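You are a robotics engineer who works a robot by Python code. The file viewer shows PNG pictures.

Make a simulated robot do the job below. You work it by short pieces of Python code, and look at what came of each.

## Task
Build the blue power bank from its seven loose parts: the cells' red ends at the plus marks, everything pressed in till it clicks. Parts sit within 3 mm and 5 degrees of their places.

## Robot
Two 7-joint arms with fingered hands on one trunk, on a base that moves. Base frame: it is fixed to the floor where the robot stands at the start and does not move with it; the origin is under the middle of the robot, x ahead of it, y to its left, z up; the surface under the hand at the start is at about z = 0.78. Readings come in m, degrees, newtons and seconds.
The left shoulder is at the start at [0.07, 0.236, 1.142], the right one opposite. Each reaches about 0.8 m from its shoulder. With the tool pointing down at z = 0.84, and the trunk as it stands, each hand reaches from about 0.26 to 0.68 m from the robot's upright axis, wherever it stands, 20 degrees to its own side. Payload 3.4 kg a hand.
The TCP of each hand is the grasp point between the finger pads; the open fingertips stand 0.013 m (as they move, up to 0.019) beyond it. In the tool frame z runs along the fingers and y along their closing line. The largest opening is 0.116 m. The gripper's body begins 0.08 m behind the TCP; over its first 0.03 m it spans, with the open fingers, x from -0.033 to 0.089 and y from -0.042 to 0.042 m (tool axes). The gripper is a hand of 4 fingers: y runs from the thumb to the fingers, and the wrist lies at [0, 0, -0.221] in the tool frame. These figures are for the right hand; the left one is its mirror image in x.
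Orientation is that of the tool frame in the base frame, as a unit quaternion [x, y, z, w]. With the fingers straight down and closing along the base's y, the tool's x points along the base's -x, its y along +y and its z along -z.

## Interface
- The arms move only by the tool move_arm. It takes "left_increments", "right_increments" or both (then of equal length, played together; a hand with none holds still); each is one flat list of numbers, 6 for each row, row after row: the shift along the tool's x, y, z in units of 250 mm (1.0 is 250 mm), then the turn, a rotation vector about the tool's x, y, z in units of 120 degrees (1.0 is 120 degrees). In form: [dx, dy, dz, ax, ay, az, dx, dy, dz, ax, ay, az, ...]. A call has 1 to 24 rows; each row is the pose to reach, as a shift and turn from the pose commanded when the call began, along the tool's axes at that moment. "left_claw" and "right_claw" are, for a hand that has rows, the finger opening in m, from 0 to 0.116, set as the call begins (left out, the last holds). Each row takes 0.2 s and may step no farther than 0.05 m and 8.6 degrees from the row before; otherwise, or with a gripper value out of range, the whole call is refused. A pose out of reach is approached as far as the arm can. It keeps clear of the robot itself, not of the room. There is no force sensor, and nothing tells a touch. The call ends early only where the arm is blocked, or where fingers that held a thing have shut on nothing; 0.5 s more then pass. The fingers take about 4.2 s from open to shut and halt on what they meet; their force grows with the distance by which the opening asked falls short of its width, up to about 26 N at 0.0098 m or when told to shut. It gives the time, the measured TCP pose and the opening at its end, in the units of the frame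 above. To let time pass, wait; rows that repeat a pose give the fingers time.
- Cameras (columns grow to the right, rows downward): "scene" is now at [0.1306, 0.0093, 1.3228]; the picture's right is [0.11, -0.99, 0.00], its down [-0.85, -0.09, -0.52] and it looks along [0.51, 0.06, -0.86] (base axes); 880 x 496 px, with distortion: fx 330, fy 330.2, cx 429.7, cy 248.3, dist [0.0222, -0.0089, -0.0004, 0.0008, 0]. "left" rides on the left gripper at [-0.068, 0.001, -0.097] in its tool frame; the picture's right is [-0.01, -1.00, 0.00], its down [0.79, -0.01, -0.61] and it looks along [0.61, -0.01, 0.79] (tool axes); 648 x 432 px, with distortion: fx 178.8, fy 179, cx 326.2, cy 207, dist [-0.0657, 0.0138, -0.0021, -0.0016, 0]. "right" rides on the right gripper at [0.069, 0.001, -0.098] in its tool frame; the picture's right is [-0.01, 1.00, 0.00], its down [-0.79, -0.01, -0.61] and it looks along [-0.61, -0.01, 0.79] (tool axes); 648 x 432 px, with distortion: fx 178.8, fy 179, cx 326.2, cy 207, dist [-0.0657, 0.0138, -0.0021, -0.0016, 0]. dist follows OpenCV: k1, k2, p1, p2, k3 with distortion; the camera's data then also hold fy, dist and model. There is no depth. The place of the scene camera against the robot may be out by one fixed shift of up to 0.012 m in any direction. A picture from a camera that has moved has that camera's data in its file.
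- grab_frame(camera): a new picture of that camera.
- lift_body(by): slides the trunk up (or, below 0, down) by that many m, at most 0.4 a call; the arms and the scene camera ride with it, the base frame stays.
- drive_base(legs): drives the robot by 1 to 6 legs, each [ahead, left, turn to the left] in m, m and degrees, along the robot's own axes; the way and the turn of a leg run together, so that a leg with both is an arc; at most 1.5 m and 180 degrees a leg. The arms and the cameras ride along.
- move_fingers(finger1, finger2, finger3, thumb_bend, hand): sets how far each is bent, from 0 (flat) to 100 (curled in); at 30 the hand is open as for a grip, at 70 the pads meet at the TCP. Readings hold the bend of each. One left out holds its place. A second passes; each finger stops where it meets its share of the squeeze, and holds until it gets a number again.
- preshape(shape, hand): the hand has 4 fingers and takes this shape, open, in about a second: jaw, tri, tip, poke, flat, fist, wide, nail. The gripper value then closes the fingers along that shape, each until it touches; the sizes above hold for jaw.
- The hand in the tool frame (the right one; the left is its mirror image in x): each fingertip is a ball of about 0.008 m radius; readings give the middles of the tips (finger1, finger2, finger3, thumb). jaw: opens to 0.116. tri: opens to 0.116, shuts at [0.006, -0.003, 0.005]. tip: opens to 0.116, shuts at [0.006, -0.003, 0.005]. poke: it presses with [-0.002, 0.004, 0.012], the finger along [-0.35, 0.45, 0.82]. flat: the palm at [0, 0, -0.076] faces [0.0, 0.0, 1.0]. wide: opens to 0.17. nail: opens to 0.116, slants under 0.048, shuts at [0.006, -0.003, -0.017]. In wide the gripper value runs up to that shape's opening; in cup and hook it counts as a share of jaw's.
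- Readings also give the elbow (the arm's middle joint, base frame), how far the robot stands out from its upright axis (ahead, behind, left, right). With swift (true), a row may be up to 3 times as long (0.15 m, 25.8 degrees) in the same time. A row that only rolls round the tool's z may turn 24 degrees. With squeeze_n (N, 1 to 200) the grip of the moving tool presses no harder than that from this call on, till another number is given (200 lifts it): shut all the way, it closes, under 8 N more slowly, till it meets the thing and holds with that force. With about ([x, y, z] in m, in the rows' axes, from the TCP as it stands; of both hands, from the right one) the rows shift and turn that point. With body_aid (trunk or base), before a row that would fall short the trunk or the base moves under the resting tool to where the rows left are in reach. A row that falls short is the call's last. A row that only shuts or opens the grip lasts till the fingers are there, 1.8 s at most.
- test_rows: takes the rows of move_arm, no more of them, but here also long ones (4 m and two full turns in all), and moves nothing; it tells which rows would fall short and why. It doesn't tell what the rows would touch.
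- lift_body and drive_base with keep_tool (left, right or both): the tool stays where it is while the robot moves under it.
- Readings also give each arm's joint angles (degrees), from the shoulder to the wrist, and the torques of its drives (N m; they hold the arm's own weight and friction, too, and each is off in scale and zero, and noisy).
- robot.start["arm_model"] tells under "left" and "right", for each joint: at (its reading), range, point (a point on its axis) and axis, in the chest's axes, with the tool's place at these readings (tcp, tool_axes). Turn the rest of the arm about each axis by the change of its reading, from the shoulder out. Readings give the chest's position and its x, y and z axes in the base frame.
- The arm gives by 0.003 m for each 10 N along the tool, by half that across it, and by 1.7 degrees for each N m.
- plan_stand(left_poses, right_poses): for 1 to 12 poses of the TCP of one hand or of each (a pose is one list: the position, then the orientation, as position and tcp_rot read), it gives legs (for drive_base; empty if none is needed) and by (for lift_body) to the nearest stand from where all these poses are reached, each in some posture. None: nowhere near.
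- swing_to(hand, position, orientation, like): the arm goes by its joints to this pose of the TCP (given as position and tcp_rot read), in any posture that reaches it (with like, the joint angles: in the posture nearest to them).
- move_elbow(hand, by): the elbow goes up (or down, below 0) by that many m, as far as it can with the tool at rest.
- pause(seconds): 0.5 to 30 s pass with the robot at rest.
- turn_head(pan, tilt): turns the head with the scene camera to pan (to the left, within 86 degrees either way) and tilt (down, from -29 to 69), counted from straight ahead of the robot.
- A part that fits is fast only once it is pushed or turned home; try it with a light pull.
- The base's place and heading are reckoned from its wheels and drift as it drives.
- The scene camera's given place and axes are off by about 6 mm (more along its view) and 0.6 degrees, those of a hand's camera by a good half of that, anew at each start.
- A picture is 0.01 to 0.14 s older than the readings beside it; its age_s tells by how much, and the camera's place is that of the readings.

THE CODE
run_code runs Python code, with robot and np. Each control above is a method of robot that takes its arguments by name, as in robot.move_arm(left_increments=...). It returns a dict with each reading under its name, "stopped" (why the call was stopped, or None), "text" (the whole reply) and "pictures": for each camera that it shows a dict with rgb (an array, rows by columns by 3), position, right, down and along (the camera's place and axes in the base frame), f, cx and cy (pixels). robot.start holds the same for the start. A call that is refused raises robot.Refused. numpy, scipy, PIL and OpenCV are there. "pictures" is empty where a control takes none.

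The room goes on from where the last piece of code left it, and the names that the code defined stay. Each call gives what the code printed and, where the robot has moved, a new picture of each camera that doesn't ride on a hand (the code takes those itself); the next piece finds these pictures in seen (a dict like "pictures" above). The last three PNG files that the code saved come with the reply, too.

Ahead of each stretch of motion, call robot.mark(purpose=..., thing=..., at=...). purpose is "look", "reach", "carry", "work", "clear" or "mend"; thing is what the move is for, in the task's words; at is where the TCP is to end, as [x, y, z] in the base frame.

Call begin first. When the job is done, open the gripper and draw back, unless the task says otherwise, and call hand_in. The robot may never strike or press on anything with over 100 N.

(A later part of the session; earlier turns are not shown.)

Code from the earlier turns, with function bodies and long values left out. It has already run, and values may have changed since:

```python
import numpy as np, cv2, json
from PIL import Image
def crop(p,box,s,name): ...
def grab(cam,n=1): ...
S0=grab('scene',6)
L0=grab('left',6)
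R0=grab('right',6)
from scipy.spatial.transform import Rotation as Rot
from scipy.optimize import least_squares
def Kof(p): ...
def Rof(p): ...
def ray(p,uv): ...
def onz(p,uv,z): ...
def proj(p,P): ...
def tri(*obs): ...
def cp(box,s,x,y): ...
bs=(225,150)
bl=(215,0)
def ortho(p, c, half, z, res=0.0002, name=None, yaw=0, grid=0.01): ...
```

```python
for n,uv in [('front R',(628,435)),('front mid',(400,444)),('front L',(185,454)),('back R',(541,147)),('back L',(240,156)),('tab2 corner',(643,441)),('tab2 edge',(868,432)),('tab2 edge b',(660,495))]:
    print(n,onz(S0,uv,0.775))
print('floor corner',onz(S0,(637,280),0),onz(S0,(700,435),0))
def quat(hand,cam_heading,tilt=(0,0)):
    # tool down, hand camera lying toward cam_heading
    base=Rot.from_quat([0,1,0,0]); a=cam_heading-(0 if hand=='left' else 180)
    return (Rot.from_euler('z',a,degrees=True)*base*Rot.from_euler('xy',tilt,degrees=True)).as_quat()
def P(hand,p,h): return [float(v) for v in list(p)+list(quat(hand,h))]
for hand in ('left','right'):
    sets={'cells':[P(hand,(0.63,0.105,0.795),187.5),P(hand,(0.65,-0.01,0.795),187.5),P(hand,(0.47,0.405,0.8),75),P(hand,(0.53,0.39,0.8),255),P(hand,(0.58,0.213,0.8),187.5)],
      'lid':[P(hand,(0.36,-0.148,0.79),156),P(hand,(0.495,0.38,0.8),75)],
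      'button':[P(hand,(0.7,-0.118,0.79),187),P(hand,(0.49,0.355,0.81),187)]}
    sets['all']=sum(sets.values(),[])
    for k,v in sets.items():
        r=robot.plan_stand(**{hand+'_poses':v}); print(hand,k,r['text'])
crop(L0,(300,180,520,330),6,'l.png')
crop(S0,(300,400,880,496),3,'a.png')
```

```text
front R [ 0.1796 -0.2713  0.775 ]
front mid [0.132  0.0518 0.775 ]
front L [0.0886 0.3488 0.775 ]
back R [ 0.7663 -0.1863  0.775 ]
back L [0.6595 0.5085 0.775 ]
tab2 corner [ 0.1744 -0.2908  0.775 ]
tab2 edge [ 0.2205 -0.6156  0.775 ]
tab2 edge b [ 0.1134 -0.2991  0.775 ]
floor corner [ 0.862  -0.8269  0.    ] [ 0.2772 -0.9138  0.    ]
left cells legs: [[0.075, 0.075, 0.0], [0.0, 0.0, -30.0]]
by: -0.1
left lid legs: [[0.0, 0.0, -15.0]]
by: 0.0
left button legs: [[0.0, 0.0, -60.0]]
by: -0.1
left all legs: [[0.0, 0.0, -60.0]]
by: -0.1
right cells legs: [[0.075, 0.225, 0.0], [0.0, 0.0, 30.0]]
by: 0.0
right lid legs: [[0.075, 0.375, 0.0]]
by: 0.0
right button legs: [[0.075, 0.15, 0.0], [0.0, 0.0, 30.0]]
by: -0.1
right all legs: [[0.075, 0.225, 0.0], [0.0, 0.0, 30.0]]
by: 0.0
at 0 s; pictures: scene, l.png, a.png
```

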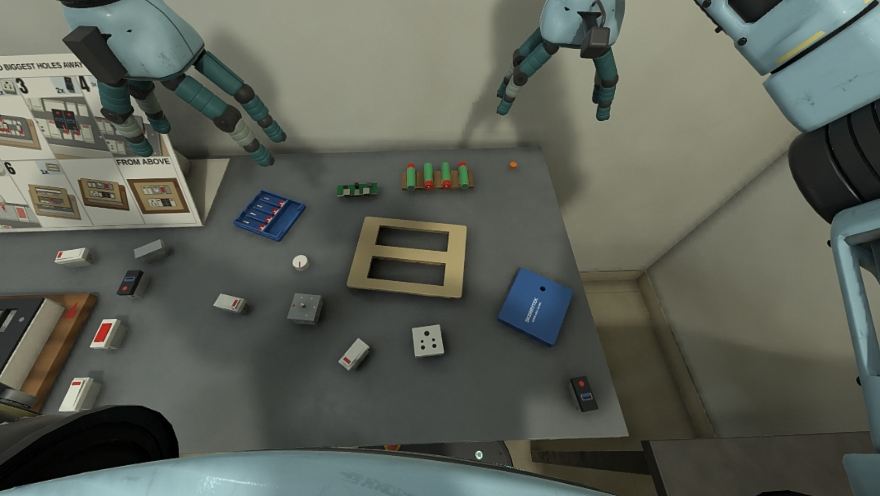

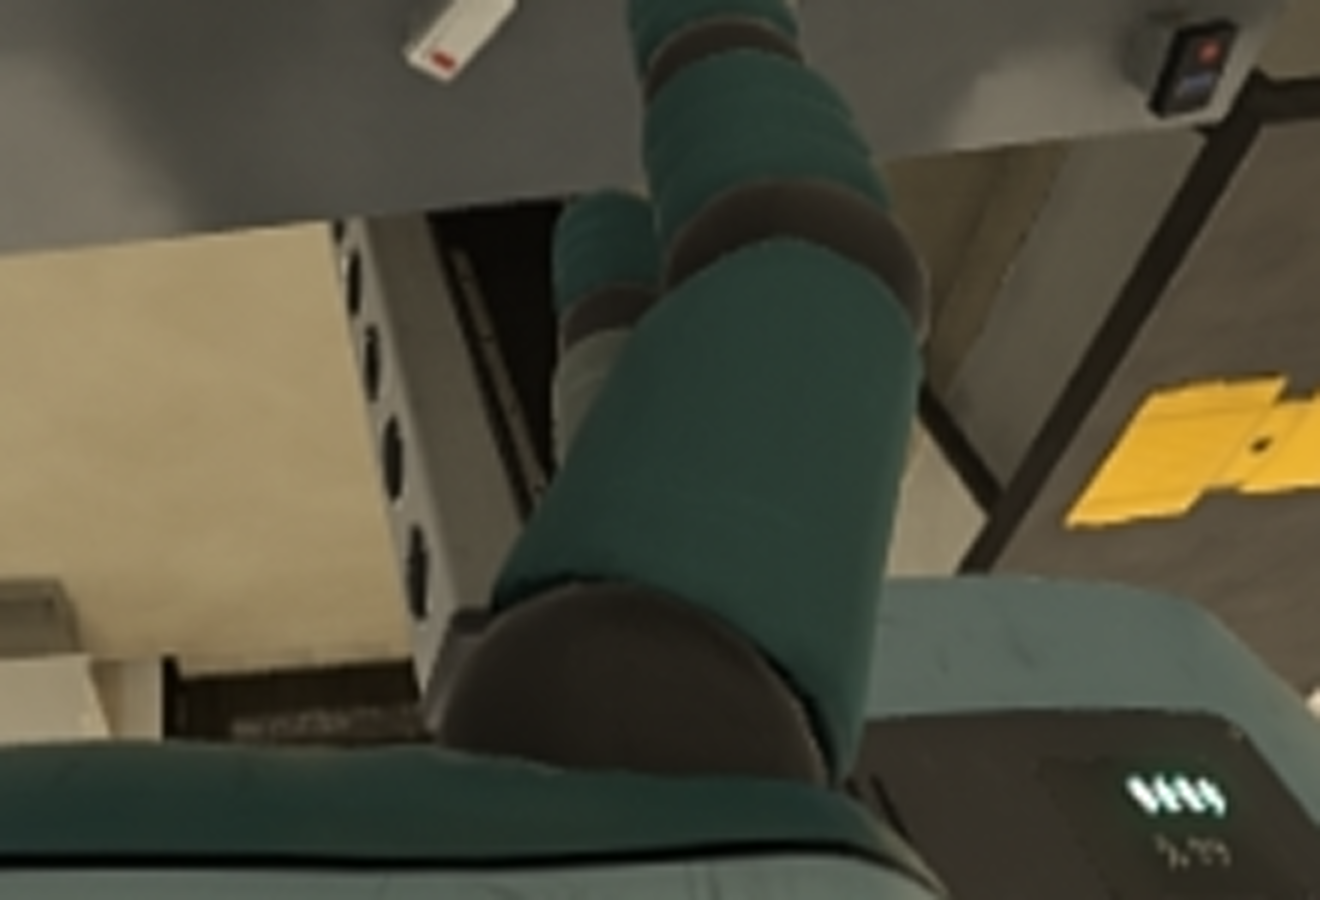

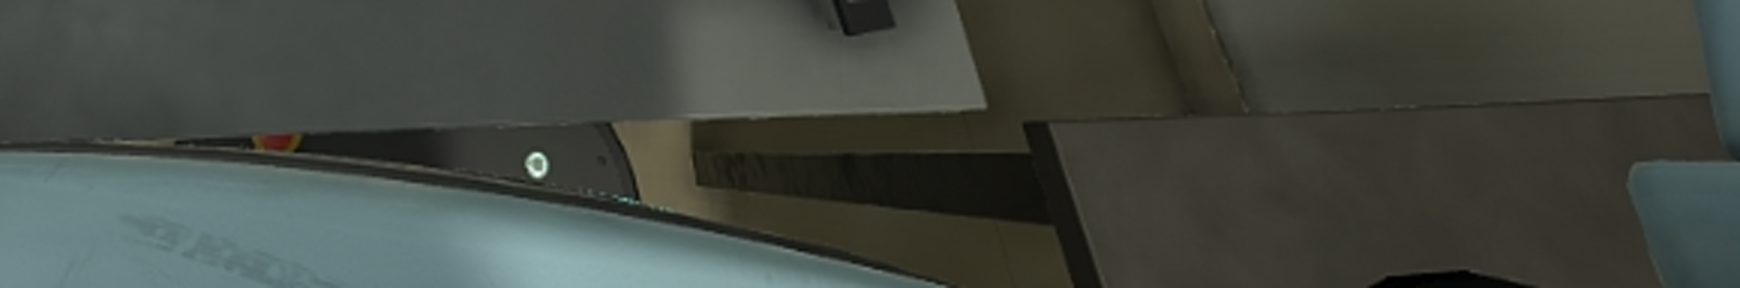

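```python
b=(300,180)
for n,uv in [('col FL',(365,220)),('col FL2',(450,605)),('col BL',(330,225)),('slot L',(428,215))]:
    o,d=ray(L0,cp(b,6,*uv)); print(n,[ (o+d*(x-o[0])/d[0]) for x in (0.05,0,-0.05,-0.1)])
for n,uv in [('chest bottom',(950,577)),('chest bottom R',(1190,595))]:
    o,d=ray(L0,cp(b,6,*uv)); print(n,[ (o+d*(x-o[0])/d[0]) for x in (0.16,0.13,0.1)])
b=(440,170)
for n,uv in [('poster c1',(512,530)),('poster c2',(962,172)),('poster up',(1040,820)),('poster2',(400,625)),('yellow',(685,355)),('tab corner',(345,115))]:
    print(n,[onz(L0,cp(b,5,*uv),z) for z in (0.775,0.9,1.0)])
AM=robot.start['arm_model']
def fk(hand,q,chest=(np.array([0.0022,0.0015,1.1418]),np.eye(3))):
    m=AM[hand];R=np.eye(3);t=np.zeros(3);pts=[]
    for i in range(7):
        a=np.array(m['axis'][i]);a/=np.linalg.norm(a);p=np.array(m['point'][i])
        pts.append(R@p+t)
        Ri=Rot.from_rotvec(a*np.radians(q[i]-m['at'][i])).as_matrix()
        t=R@(p-Ri@p)+t;R=R@Ri
    c,C=chest
    return c+C@(R@np.array(m['tcp'])+t),C@R@np.array(m['tool_axes']).T,[c+C@p for p in pts]
def ik(hand,p,qt,chest,q0):
    rg=np.array(AM[hand]['range']);Rt=Rot.from_quat(qt)
    def f(q):
        a,b,_=fk(hand,q,chest); return np.r_[(a-p)*1000,(Rt.inv()*Rot.from_matrix(b)).as_rotvec()*300,0.002*(q-q0)]
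    r=least_squares(f,np.clip(q0,rg[:,0]+3,rg[:,1]-3),bounds=(rg[:,0]+2,rg[:,1]-2)); return r.x,np.linalg.norm(r.fun[:6])
q0=np.array([60,40,60,70,-90,100,60.])
for hd in (-30,-40,-50):
    ch=(np.array([0,0,1.1418]),Rot.from_euler('z',hd,degrees=True).as_matrix());print(hd,'right arm',[np.round(x,2) for x in fk('right',AM['right']['at'],ch)[2][1:6:2]])
    for n,p,h in [('c4',(0.655,-0.01,0.795),187.5),('c1',(0.635,0.105,0.795),187.5),('t75',(0.5,0.4,0.8),75),('t255',(0.5,0.4,0.8),255),('lid',(0.37,-0.148,0.785),-24),('btn',(0.7,-0.118,0.79),150),('brd',(0.58,0.213,0.8),187.5)]:
        best=None
        for j5 in (-90,90):
          for j7 in (-60,120):
            q00=np.array([30,80,30,80,j5,90,j7.]);q,e=ik('left',np.array(p),quat('left',h),ch,q00)
            if best is None or e<best[1]-0.1: best=(q,e)
        print('  ',n,np.round(best[0]),round(best[1],1),fk('left',best[0],ch)[2][3])
```

```text
Traceback (most recent call last):
  File "code6", line 32
    q00=np.array([30,80,30,80,j5,90,j7.]);q,e=ik('left',np.array(p),quat('left',h),ch,q00)
                                       ^
SyntaxError: invalid syntax
at 0 s; pictures: none, as the robot has not moved
```

```python
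b=(300,180)
for n,uv in [('col FL',(365,220)),('col FL2',(450,605)),('col BL',(330,225)),('slot L',(428,215))]:
    o,d=ray(L0,cp(b,6,*uv)); print(n,[ (o+d*(x-o[0])/d[0]) for x in (0.05,0,-0.05,-0.1)])
for n,uv in [('chest bottom',(950,577)),('chest bottom R',(1190,595))]:
    o,d=ray(L0,cp(b,6,*uv)); print(n,[ (o+d*(x-o[0])/d[0]) for x in (0.16,0.13,0.1)])
b=(440,170)
for n,uv in [('poster c1',(512,530)),('poster c2',(962,172)),('poster up',(1040,820)),('poster2',(400,625)),('yellow',(685,355)),('tab corner',(345,115))]:
    print(n,[onz(L0,cp(b,5,*uv),z) for z in (0.775,0.9,1.0)])
AM=robot.start['arm_model']
def fk(hand,q,chest=(np.array([0.0022,0.0015,1.1418]),np.eye(3))):
    m=AM[hand];R=np.eye(3);t=np.zeros(3);pts=[];axs=[]
    for i in range(7):
        a=np.array(m['axis'][i]);a/=np.linalg.norm(a);p=np.array(m['point'][i])
        pts.append(R@p+t);axs.append(R@a)
        Ri=Rot.from_rotvec(a*np.radians(q[i]-m['at'][i])).as_matrix()
        t=R@(p-Ri@p)+t;R=R@Ri
    c,C=chest
    return c+C@(R@np.array(m['tcp'])+t),C@R@np.array(m['tool_axes']).T,[c+C@p for p in pts],[C@a for a in axs]
def ik(hand,p,qt,chest,q0):
    rg=np.array(AM[hand]['range']);Rt=Rot.from_quat(qt)
    def f(q):
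        a,b,_,_=fk(hand,q,chest); return np.r_[(a-p)*1000,(Rt.inv()*Rot.from_matrix(b)).as_rotvec()*300,0.002*(q-q0)]
    r=least_squares(f,np.clip(q0,rg[:,0]+3,rg[:,1]-3),bounds=(rg[:,0]+2,rg[:,1]-2),max_nfev=60); return r.x,np.linalg.norm(r.fun[:6])
for hd in (-30,-40,-50):
    ch=(np.array([0,0,1.1418]),Rot.from_euler('z',hd,degrees=True).as_matrix());print(hd,'right arm',[np.round(x,2) for x in fk('right',AM['right']['at'],ch)[2][1:6:2]])
    for n,p,h in [('c4',(0.655,-0.01,0.795),187.5),('c1',(0.635,0.105,0.795),187.5),('t75',(0.5,0.4,0.8),75),('t255',(0.5,0.4,0.8),255),('lid',(0.37,-0.148,0.785),-24),('btn',(0.7,-0.118,0.79),150),('brd',(0.58,0.213,0.8),187.5)]:
        best=None
        for j7 in (-20,140):
            q00=np.array([30,90,0,80,-70,90,j7],float);q,e=ik('left',np.array(p),quat('left',h),ch,q00)
            if best is None or e<best[1]-0.1: best=(q,e)
        print('  ',n,np.round(best[0]),round(best[1],1),fk('left',best[0],ch)[2][3])
```

```text
col FL [array([0.05  , 0.1496, 0.7055]), array([0.    , 0.1341, 0.6466]), array([-0.05  ,  0.1187,  0.5876]), array([-0.1   ,  0.1032,  0.5287])]
col FL2 [array([0.05  , 0.151 , 0.9511]), array([-0.    ,  0.1357,  0.9223]), array([-0.05  ,  0.1204,  0.8934]), array([-0.1   ,  0.1052,  0.8646])]
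col BL [array([0.05  , 0.1709, 0.7102]), array([0.    , 0.1581, 0.6518]), array([-0.05  ,  0.1453,  0.5934]), array([-0.1   ,  0.1324,  0.535 ])]
slot L [array([0.05  , 0.1111, 0.7007]), array([0.    , 0.091 , 0.6412]), array([-0.05  ,  0.0708,  0.5816]), array([-0.1   ,  0.0506,  0.5221])]
chest bottom [array([0.16  , 0.0225, 1.009 ]), array([ 0.13  , -0.0031,  0.9912]), array([ 0.1   , -0.0286,  0.9733])]
chest bottom R [array([ 0.16  , -0.0534,  1.018 ]), array([ 0.13  , -0.0866,  1.0011]), array([ 0.1   , -0.1198,  0.9842])]
poster c1 [array([-0.2545, -0.7413,  0.775 ]), array([-0.0379, -0.4318,  0.9   ]), array([ 0.1354, -0.1842,  1.    ])]
poster c2 [array([ 0.1581, -0.6781,  0.775 ]), array([ 0.2492, -0.3879,  0.9   ]), array([ 0.322 , -0.1557,  1.    ])]
poster up [array([-0.9914, -2.0514,  0.775 ]), array([-0.5505, -1.3432,  0.9   ]), array([-0.1978, -0.7766,  1.    ])]
poster2 [array([-0.4379, -0.7655,  0.775 ]), array([-0.1655, -0.4487,  0.9   ]), array([ 0.0525, -0.1952,  1.    ])]
yellow [array([-0.0124, -0.6784,  0.775 ]), array([ 0.1305, -0.3881,  0.9   ]), array([ 0.2449, -0.1558,  1.    ])]
tab corner [array([ 0.1988, -0.2587,  0.775 ]), array([ 0.2774, -0.0961,  0.9   ]), array([0.3403, 0.034 , 1.    ])]
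-30 right arm [array([-0.06, -0.24,  1.14]), array([ 0.14, -0.43,  1.17]), array([ 0.42, -0.37,  1.27])]
   c4 [  56.   35.  -51.   61. -122.   91.  143.] 0.0 [0.4241 0.1891 1.026 ]
   c1 [  41.   55.  -42.   79. -116.   90.  140.] 0.0 [0.3943 0.292  1.0281]
   t75 [ 17. 117. -68. 100. -63.  42.  -8.] 0.0 [0.287  0.4023 1.2395]
   t255 [ 10. 118. -65. 100. -58.  39. 170.] 0.0 [0.2965 0.3934 1.2484]
   lid [  56.   28.  -78.  105. -120.   93.  -11.] 0.0 [0.4135 0.1537 1.0052]
   btn [  73.    6.  -47.   11. -133.   78.   93.] 26.5 [0.4108 0.041  1.0823]
   brd [  10.   82.  -25.   97. -100.   77.  139.] 0.0 [0.34   0.3859 1.096 ]
-40 right arm [array([-0.1 , -0.22,  1.14]), array([ 0.06, -0.44,  1.17]), array([ 0.35, -0.44,  1.27])]
   c4 [  41.   52.  -38.   75. -119.   92.  147.] 0.0 [0.4393 0.2056 1.0202]
   c1 [  19.   75.  -29.   89. -104.   81.  144.] 0.0 [0.4096 0.3033 1.0703]
   t75 [ 26. 124. -90. 100. -50.  35. -20.] 0.0 [0.3135 0.3601 1.2592]
   t255 [ 19. 124. -87. 100. -43.  32. 155.] 0.0 [0.3265 0.3488 1.2669]
   lid [  40.   39.  -62.  115. -126.   99.  -10.] 0.0 [0.4218 0.151  0.9769]
   btn [  66.   23.  -44.   27. -131.   85.   97.] 0.0 [0.4471 0.0469 1.055 ]
   brd [  1. 112. -44. 103. -72.  46. 134.] 0.0 [0.3845 0.3254 1.2267]
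-50 right arm [array([-0.14, -0.2 ,  1.14]), array([-0.02, -0.45,  1.17]), array([ 0.27, -0.5 ,  1.27])]
   c4 [  16.   67.  -18.   86. -112.   88.  150.] 0.0 [0.4504 0.2152 1.0384]
   c1 [  1. 105. -39.  96. -75.  52. 142.] 0.0 [0.4423 0.2568 1.1976]
   t75 [  31.  129. -109.   97.  -33.   32.  -39.] 0.0 [0.3418 0.3143 1.2675]
   t255 [  33.  130. -109.   97.  -35.   32.  143.] 0.0 [0.339  0.3164 1.2665]
   lid [  29.   52.  -52.  125. -126.   97.   -5.] 0.0 [0.4462 0.1466 0.988 ]
   btn [  54.   48.  -49.   54. -116.   87.  108.] 0.0 [0.4793 0.0902 1.0422]
   brd [ -7. 127. -61. 106. -37.  27. 109.] 0.0 [0.423  0.2268 1.2825]
at 0 s; pictures: none, as the robot has not moved
```

```python
robot.mark(purpose='reach',thing='power bank parts',at=[0.471,-0.064,1.088])
r=robot.drive_base(legs=[[0,0,-43]])
print(r['stopped'])
robot.mark(purpose='look',thing='power bank parts',at=r['left_position'])
r=robot.turn_head(pan=58,tilt=52)
print(r['text'])
last=r
L1=grab('left',4);S1=grab('scene',4);R1=grab('right',2)
crop(L1,(0,0,648,432),2,'l.png');crop(R1,(0,0,648,432),1,'r.png')
```

```text
None
time_s: 3.8
left_position: [0.4705, -0.0705, 1.0859]
left_tcp_rot: [0.373, 0.928, 0.0, -0.001]
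left_width: 0.116
left_shape: jaw
left_bend: [30.0, 30.0, 30.0, 30.0]
left_fingertips: [[-0.019, 0.0658, 0.0056], [0.0191, 0.0656, 0.0049], [0.0188, -0.0666, 0.0051], [-0.019, -0.0653, 0.0054]]
left_joint angles: [-12.1, 127.5, 30.4, 115.2, -51.0, 86.4, -51.8]
left_joint torques: [10.51, 7.57, 5.64, -2.34, 0.0, -0.04, -0.02]
left_elbow: [0.403, 0.2243, 1.3083]
right_position: [0.3244, -0.4686, 1.0434]
right_tcp_rot: [0.374, 0.927, 0.0, -0.002]
right_width: 0.116
right_shape: jaw
right_bend: [30.0, 30.0, 30.0, 30.0]
right_fingertips: [[0.0196, 0.0665, 0.0046], [-0.0194, 0.0654, 0.0047], [-0.0191, -0.0653, 0.0057], [0.0187, -0.066, 0.0047]]
right_joint angles: [92.7, 19.2, -69.9, 66.1, -96.4, 110.2, 136.3]
right_joint torques: [15.24, -0.55, 6.03, 0.22, -0.04, 0.0, -0.38]
right_elbow: [0.0328, -0.4495, 1.1643]
trunk travel left (down, up): [-0.649, 0.291]
robot x, y, heading: [-0.0008, -0.0005, -43.9]
stands out: [0.608, 0.263, 0.523, 0.375]
chest position: [0.0034, -0.0015, 1.141]
chest axes: [[0.7207, -0.6933, -0.0028], [0.6933, 0.7207, -0.0007], [0.0025, -0.0014, 1.0]]
head pan, tilt: [58.0, 52.0]
at 4 s; pictures: scene, l.png, r.png
```

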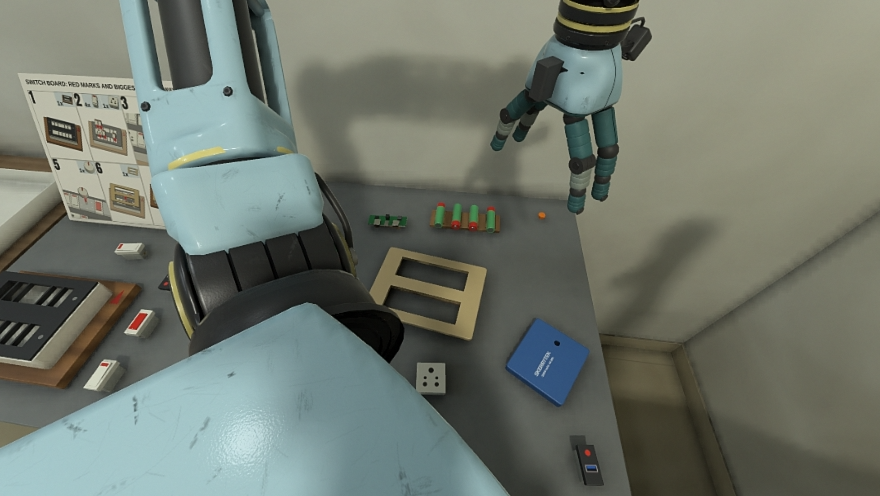

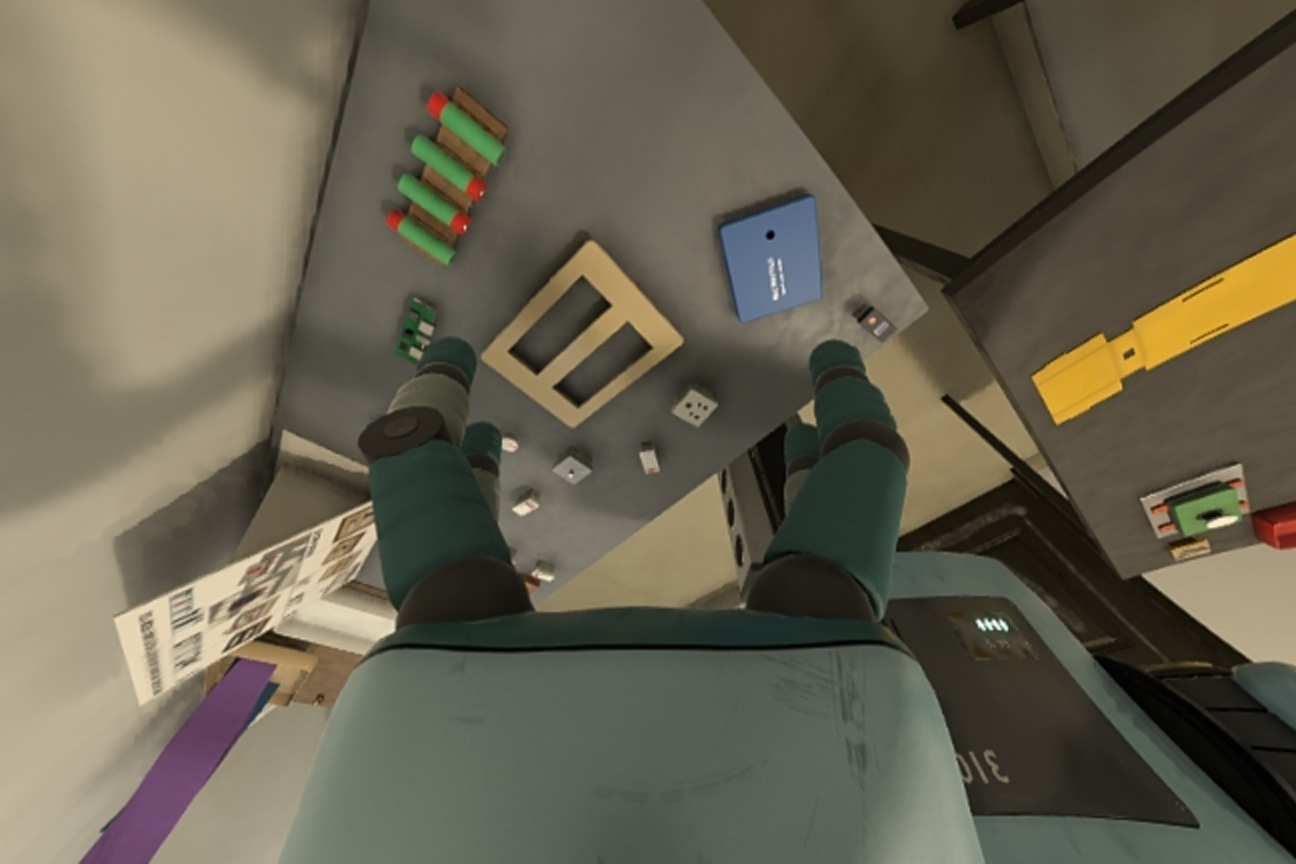

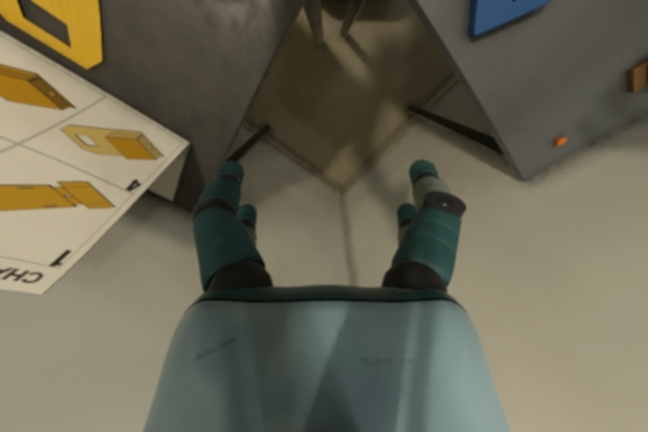

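```python
from scipy.interpolate import PchipInterpolator
def RH(h,tx=0,ty=0): return Rot.from_euler('z',h,degrees=True)*Rot.from_quat([0,1,0,0])*Rot.from_euler('xy',[tx,ty],degrees=True)
def topose(r):
    R=Rot.from_quat(r['left_tcp_rot']); return np.array(r['left_position']),R
cmd={'p':topose(last)[0],'R':topose(last)[1],'w':np.r_[last['left_position'],-43.8,0,0]}
LOG=[]
def mkrows(W):
    rows=[]
    for w in W:
        rows+=list(cmd['R'].inv().apply(np.array(w[:3])-cmd['p'])/0.25)+list((cmd['R'].inv()*RH(*w[3:])).as_rotvec(degrees=True)/120)
    return [float(x) for x in rows]
def path(wps,v=0.035,w=8.0,nmin=1,ease=True):
    A=np.array([cmd['w']]+[list(x)+[0]*(6-len(x)) for x in wps],float)
    d=np.maximum(np.linalg.norm(np.diff(A[:,:3],axis=0),axis=1)/v,np.linalg.norm(np.diff(A[:,3:],axis=0),axis=1)/w)+1e-6
    t=np.r_[0,np.cumsum(d)];f=PchipInterpolator(t,A)
    tt=np.linspace(0,t[-1],600);B=f(tt)
    s=np.r_[0,np.cumsum(np.maximum(np.linalg.norm(np.diff(B[:,:3],axis=0),axis=1)/v,np.linalg.norm(np.diff(B[:,3:],axis=0),axis=1)/w)+1e-9)]
    n=max(nmin,int(np.ceil(s[-1])))
    while True:
        k=np.ones(n)
        if ease and n>2: k[0]=.5;k[-1]=.35;k[-2]=min(k[-2],.75)
        if k.sum()>=s[-1]: break
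        n+=1
    return f(np.interp(np.cumsum(k)/k.sum()*s[-1],s,tt))
def brief(r):
    p,R=topose(r); e=(cmd['R'].inv()*R).as_rotvec(degrees=True)
    print('t',r['time_s'],'stop',r['stopped'],'pos',p,'err mm',np.round((p-cmd['p'])*1000,1),'rot err',np.round(e,2),'w',r['left_width'],'q',r['left_joint angles'],'tq',r['left_joint torques'])
def play(W,test=False,quiet=False,**kw):
    global last
    for i in range(0,len(W),24):
        ww=W[i:i+24]
        if test: print(robot.test_rows(left_increments=mkrows(ww))['text']); return
        r=robot.move_arm(left_increments=mkrows(ww),**kw); kw.pop('left_claw',None)
        cmd['p']=np.array(ww[-1][:3]);cmd['R']=RH(*ww[-1][3:]);cmd['w']=np.array(ww[-1]); last=r; LOG.append((cmd['w'].copy(),{k:v for k,v in r.items() if k!='pictures'}))
        if not quiet: brief(r)
        if r['stopped']: print(r['text']); raise RuntimeError('stopped')
    return r
def go(wps,v=0.035,w=8.0,nmin=1,**kw): return play(path(wps,v,w,nmin),**kw)
V={}
def snap(name,n=4,show=True):
    p=grab('left',n);p['r']={k:v for k,v in last.items() if k!='pictures'};p['cmd']=cmd['w'].copy();V[name]=p
    if show: crop(p,(0,0,648,330),2.4,'l.png')
    return p
L1['r']=last;V['L1']=L1
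W=path([(0.545,0.20,0.90,125)]);print(len(W));play(W,test=True)
robot.mark(purpose='reach',thing='board',at=[0.545,0.20,0.90])
r=play(W,left_claw=0.09);print(r['pictures'].keys())
snap('L2');
```

```text
23
every row is in reach
left fingertips at the last pose, as now bent (base frame): [[0.478, 0.178, 0.897], [0.5, 0.146, 0.897], [0.608, 0.222, 0.897], [0.586, 0.253, 0.897]]
t 9.6 stop None pos [0.545  0.198  0.9019] err mm [ 0.  -2.   1.9] rot err [-0.05 -0.1   0.18] w 0.0902 q [22.3, 134.2, -58.2, 120.6, -61.2, 50.1, 67.9] tq [2.17, 13.98, 4.94, -1.4, -0.14, -0.02, 0.02]
dict_keys([])
at 10 s; pictures: scene, l.png
```

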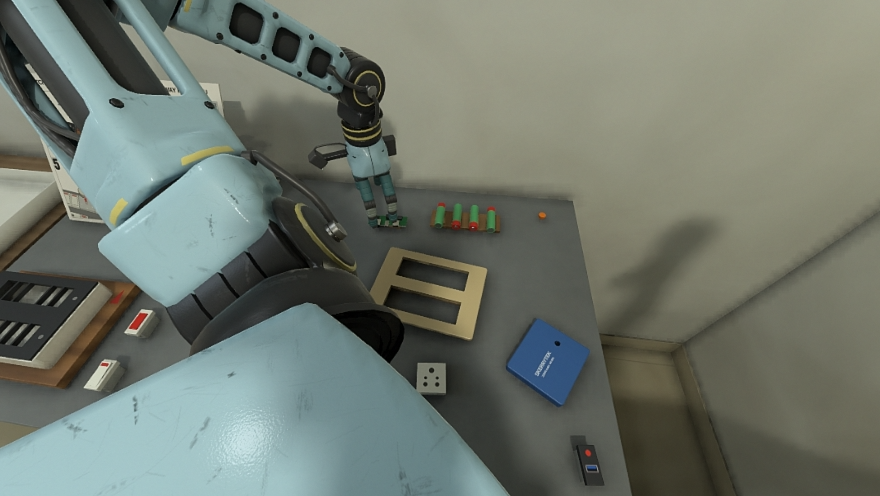

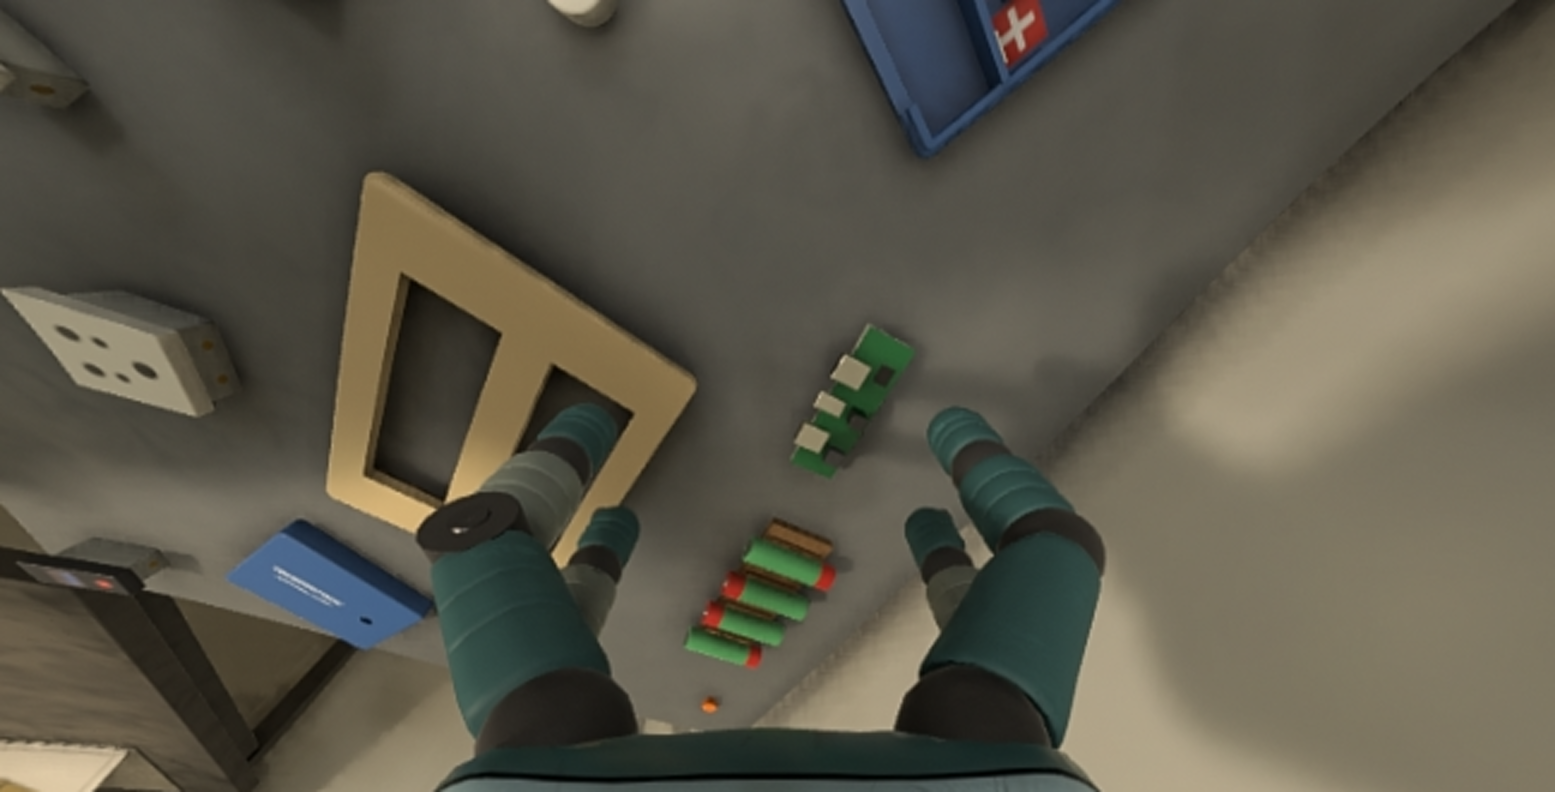

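```python
crop(V['L2'],(310,120,400,210),12,'a.png');crop(V['L2'],(340,0,480,80),10,'l.png');crop(S1,(360,200,420,240),20,'r.png')
print(V['L2']['position'])
```

```text
[0.5049 0.2549 0.9998]
at 10 s; pictures: a.png, l.png, r.png
```

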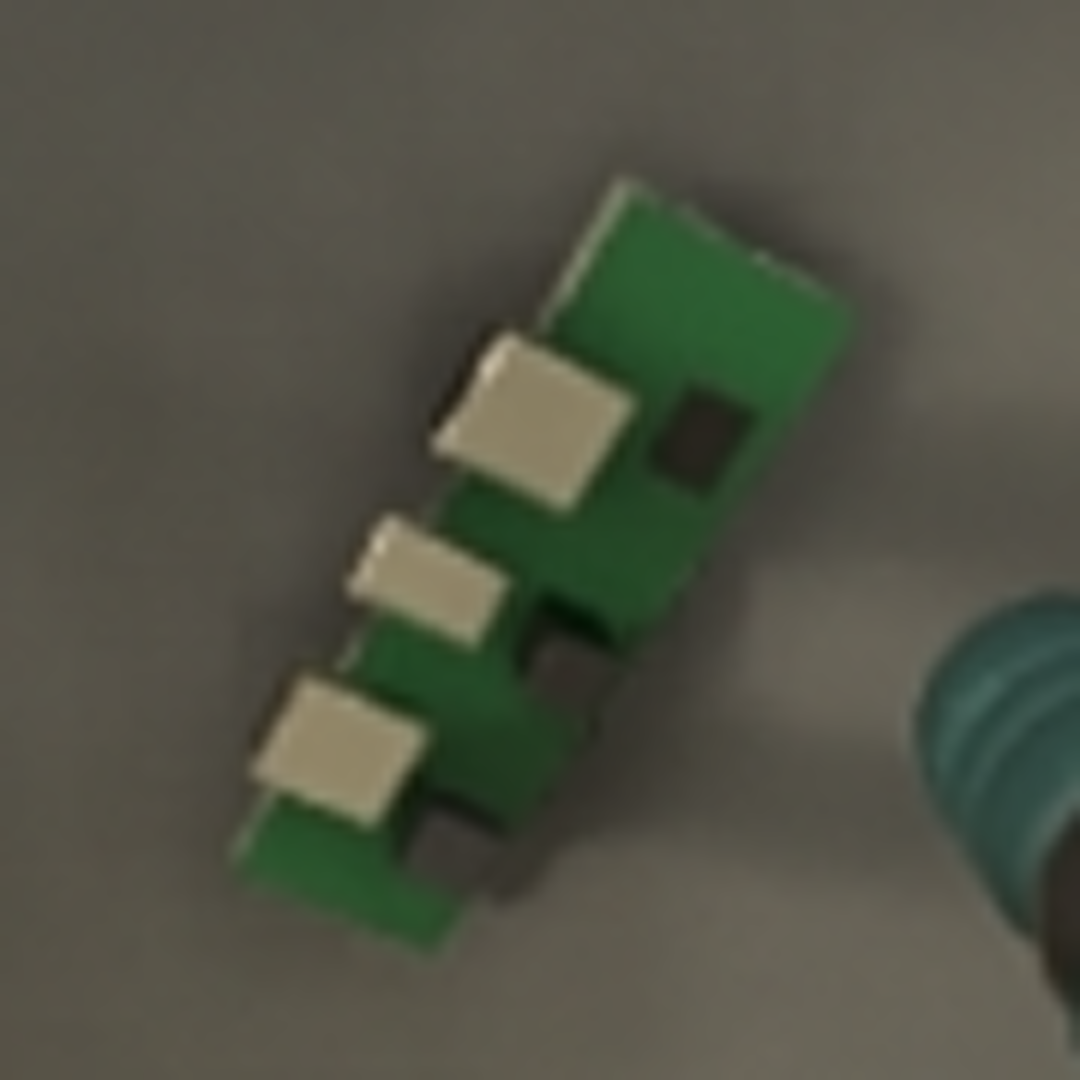

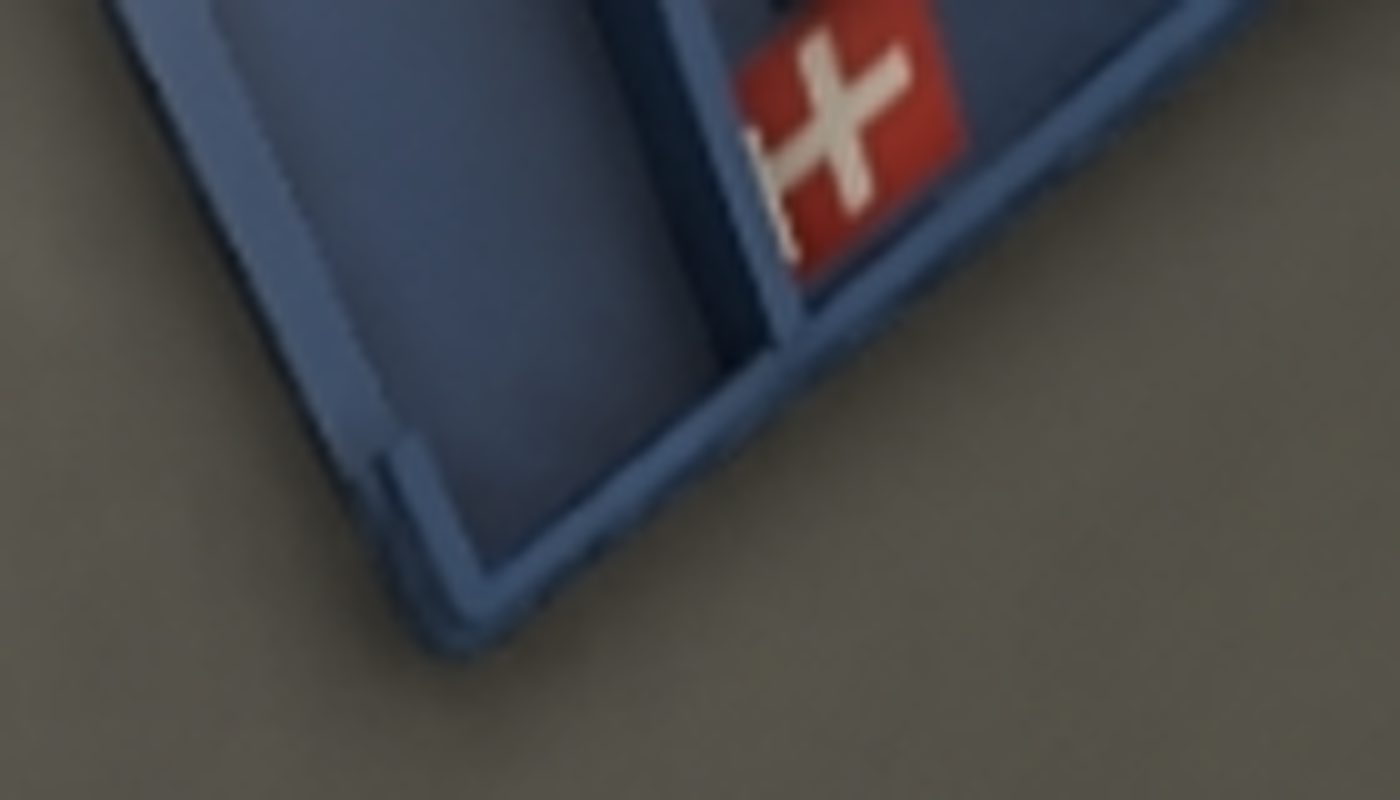

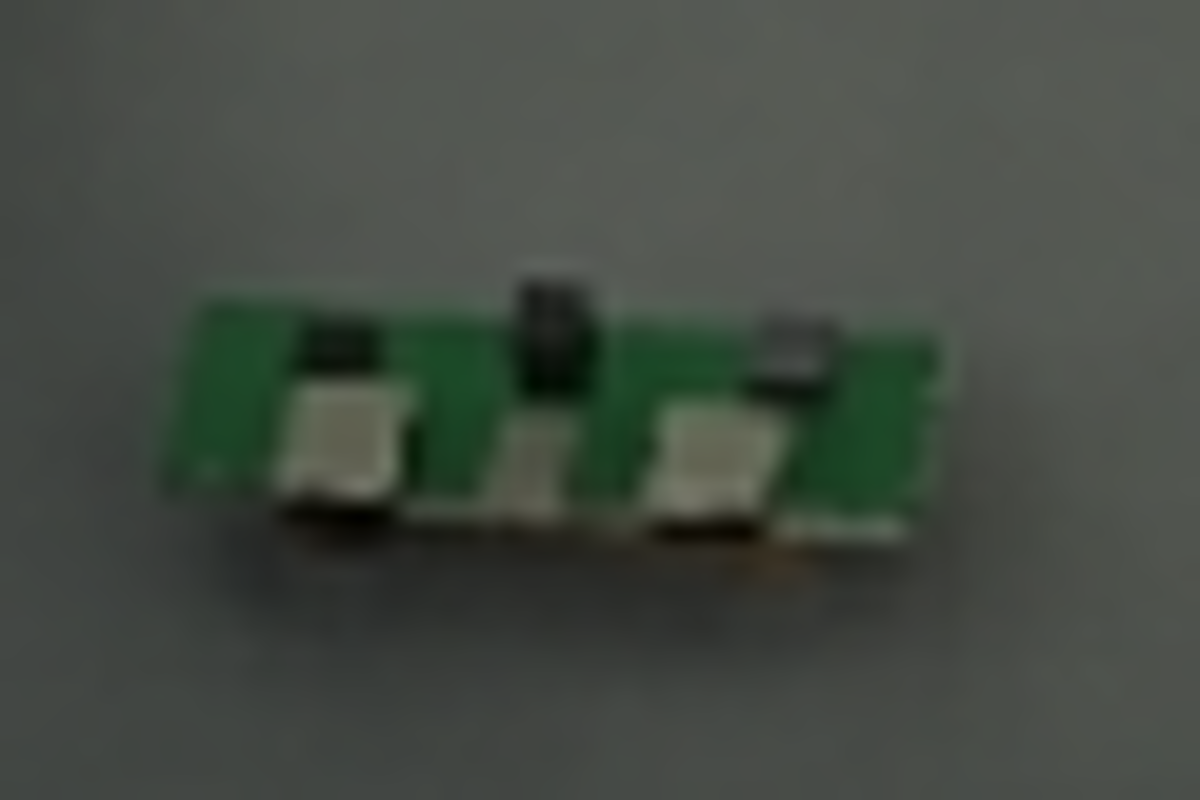

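```python
robot.mark(purpose='reach',thing='cell',at=[0.635,0.068,0.85])
r=go([(0.575,0.16,0.868,160)],left_claw=0.065)
snap('L3');crop(V['L3'],(0,0,648,330),2.4,'a.png')
r=go([(0.635,0.068,0.85,187.5)],left_claw=0.04)
snap('L4');print(r['left_fingertips'],r['left_elbow'],r['chest position'])
```

```text
t 11.3 stop None pos [0.5722 0.1593 0.8706] err mm [-2.8 -0.7  2.6] rot err [0.25 0.07 0.28] w 0.065 q [5.5, 127.8, -44.9, 114.5, -60.9, 45.6, 108.6] tq [5.31, 13.97, 4.16, -1.7, -0.15, -0.01, 0.04]
t 12.9 stop None pos [0.6337 0.0678 0.8519] err mm [-1.3 -0.2  1.9] rot err [ 0.01 -0.23 -0.18] w 0.0411 q [-27.0, 120.2, -7.6, 97.2, -61.8, 52.9, 144.5] tq [11.78, 12.56, 5.01, -1.51, -0.07, -0.03, 0.04]
[[-0.0188, 0.028, 0.0047], [0.0192, 0.0275, 0.0041], [0.0185, -0.0278, 0.004], [-0.0193, -0.0277, 0.0054]] [0.4429, 0.2335, 1.247] [0.0034, -0.0007, 1.1413]
at 13 s; pictures: scene, a.png, l.png
```

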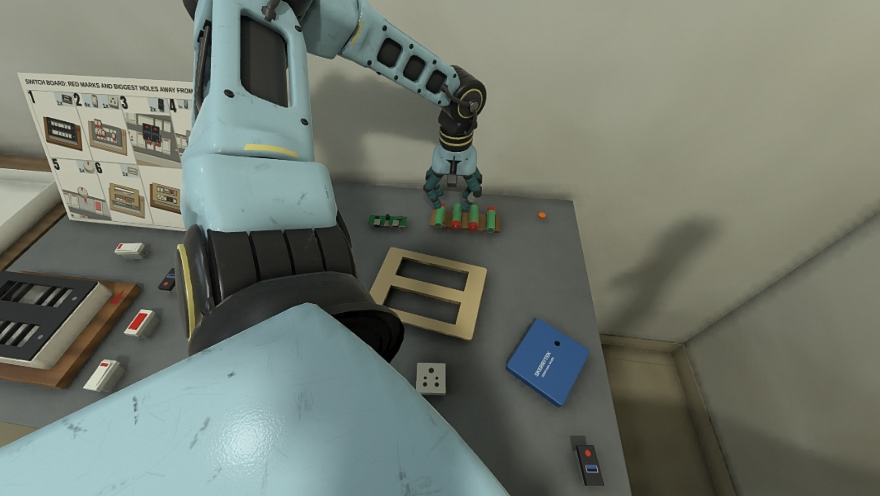

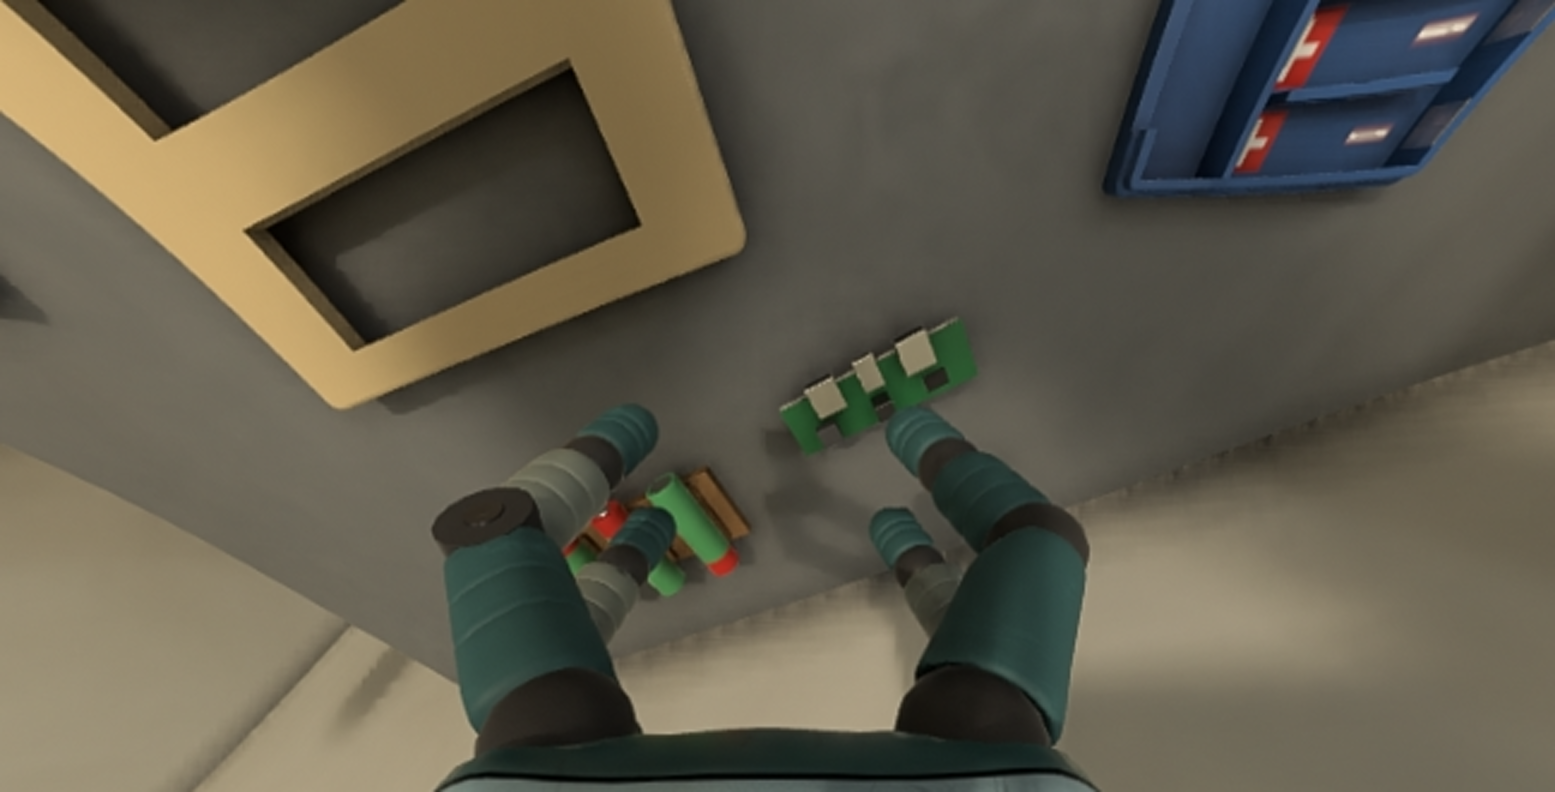

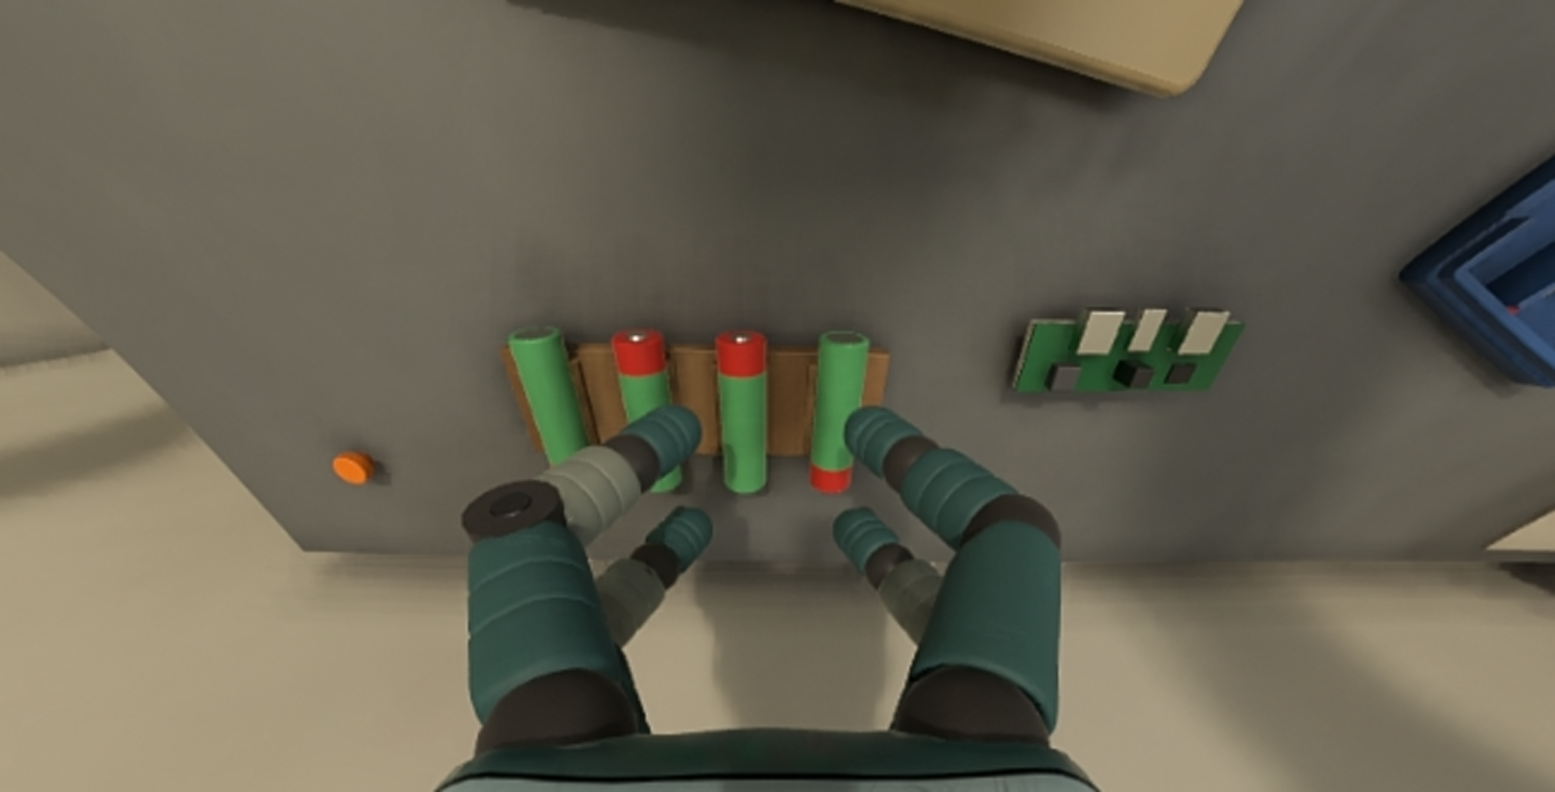

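```python
V['L0']=L0;L0['r']=robot.start
def f24(x,y): return cp((0,0),2.4,x,y)
def f2(x,y): return cp((0,0),2,x,y)
def sub(p,uv,win=3):
    g=cv2.resize(p['rgb'][...,0],None,fx=4,fy=4,interpolation=cv2.INTER_CUBIC)
    c=np.array([[(np.array(uv)+.5)*4-.5]],np.float32)
    cv2.cornerSubPix(g,c,(win*4,win*4),(-1,-1),(3,40,0.01)); return (c[0,0].astype(float)+.5)/4-.5
# gold frame window corners: w1 = far window, w2 = near; F/N far/near; L/R
G={'w1FL':{'L3':f24(641,225),'L2':f24(634,414),'L1':f2(508,351),'L0':f2(790,116)},
 'w1NL':{'L3':f24(570,58),'L2':f24(553,364),'L1':f2(537,376),'L0':f2(779,176)},
 'w1FR':{'L3':f24(355,351),'L1':f2(585,275),'L0':f2(938,127)},
 'w1NR':{'L3':f24(243,231),'L1':f2(612,305),'L0':f2(915,185)},
 'w2FR':{'L3':f24(157,141),'L2':f24(442,509),'L1':f2(627,321),'L0':f2(906,213)},
 'w2FL':{'L2':f24(502,333),'L1':f2(551,388),'L0':f2(774,205)},
 'w2NL':{'L2':f24(401,273),'L1':f2(576,408),'L0':f2(766,253)},
 'w2NR':{'L2':f24(364,475),'L1':f2(651,346),'L0':f2(889,259)}}
OBS={k:{v:sub(V[v],uv) for v,uv in d.items()} for k,d in G.items()}
OBS['hole']={'L1':f2(770,235),'L2':f24(366,621),'L0':f2(1040.5,250.5)}
def sheet(items,name,h=10,s=10,cols=7):
    tiles=[]
    for lab,p,uv in items:
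        M=np.array([[1/s,0,uv[0]-h],[0,1/s,uv[1]-h]]);t=cv2.warpAffine(p['rgb'],M,(2*h*s,2*h*s),flags=cv2.INTER_CUBIC|cv2.WARP_INVERSE_MAP)
        t=np.clip(t*1.4,0,255).astype(np.uint8)
        cv2.drawMarker(t,(h*s,h*s),(255,0,255),0,9,1);cv2.putText(t,lab,(2,12),0,0.45,(255,255,255),1);tiles.append(t)
    while len(tiles)%cols: tiles.append(np.zeros_like(tiles[0]))
    Image.fromarray(np.vstack([np.hstack(tiles[i:i+cols]) for i in range(0,len(tiles),cols)])).save(name)
sheet([(k+v,V[v],uv) for k,d in OBS.items() for v,uv in d.items()],'a.png')
crop(V['L3'],(315,120,420,200),12,'l.png');crop(V['L4'],(410,115,530,175),12,'r.png')
for k,d in OBS.items(): print(k,tri(*[(V[v],uv) for v,uv in d.items()]))
```

```text
w1FL (array([0.4966, 0.1428, 0.8044]), [array([  1.7, -17.4]), array([ 1. , -7.5]), array([-0.3,  0.4]), array([11.3, -9.5])])
w1NL (array([0.453 , 0.1436, 0.802 ]), [array([ -0.5, -25.1]), array([ 0.1, -9. ]), array([ 0.2, -0.4]), array([ 9.7, -8.3])])
w1FR (array([0.492 , 0.012 , 0.7983]), [array([  0.3, -13.9]), array([-0.5,  0.5]), array([ 8.5, -6.9])])
w1NR (array([0.4476, 0.0127, 0.7978]), [array([ -2.8, -18.7]), array([-0.2,  0. ]), array([ 7.3, -5.8])])
w2FR (array([0.4248, 0.0122, 0.8024]), [array([-18.3, -25.4]), array([ 1.5, -5. ]), array([-0.5,  0.2]), array([ 9.4, -6.2])])
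w2FL (array([0.4255, 0.1469, 0.8022]), [array([ -3.1, -13.8]), array([0.6, 1.2]), array([ 7.5, -6.1])])
w2NL (array([0.3814, 0.1476, 0.8017]), [array([ -4.8, -15.3]), array([0.7, 0.9]), array([ 6.6, -5.1])])
w2NR (array([0.378 , 0.0152, 0.8019]), [array([-3. , -8.7]), array([-0. ,  1.2]), array([ 7. , -4.1])])
hole (array([ 0.3892, -0.1536,  0.7994]), [array([-0.9,  0.9]), array([-1.1, -4.8]), array([ 7.2, -2.4])])
at 13 s; pictures: a.png, l.png, r.png
```

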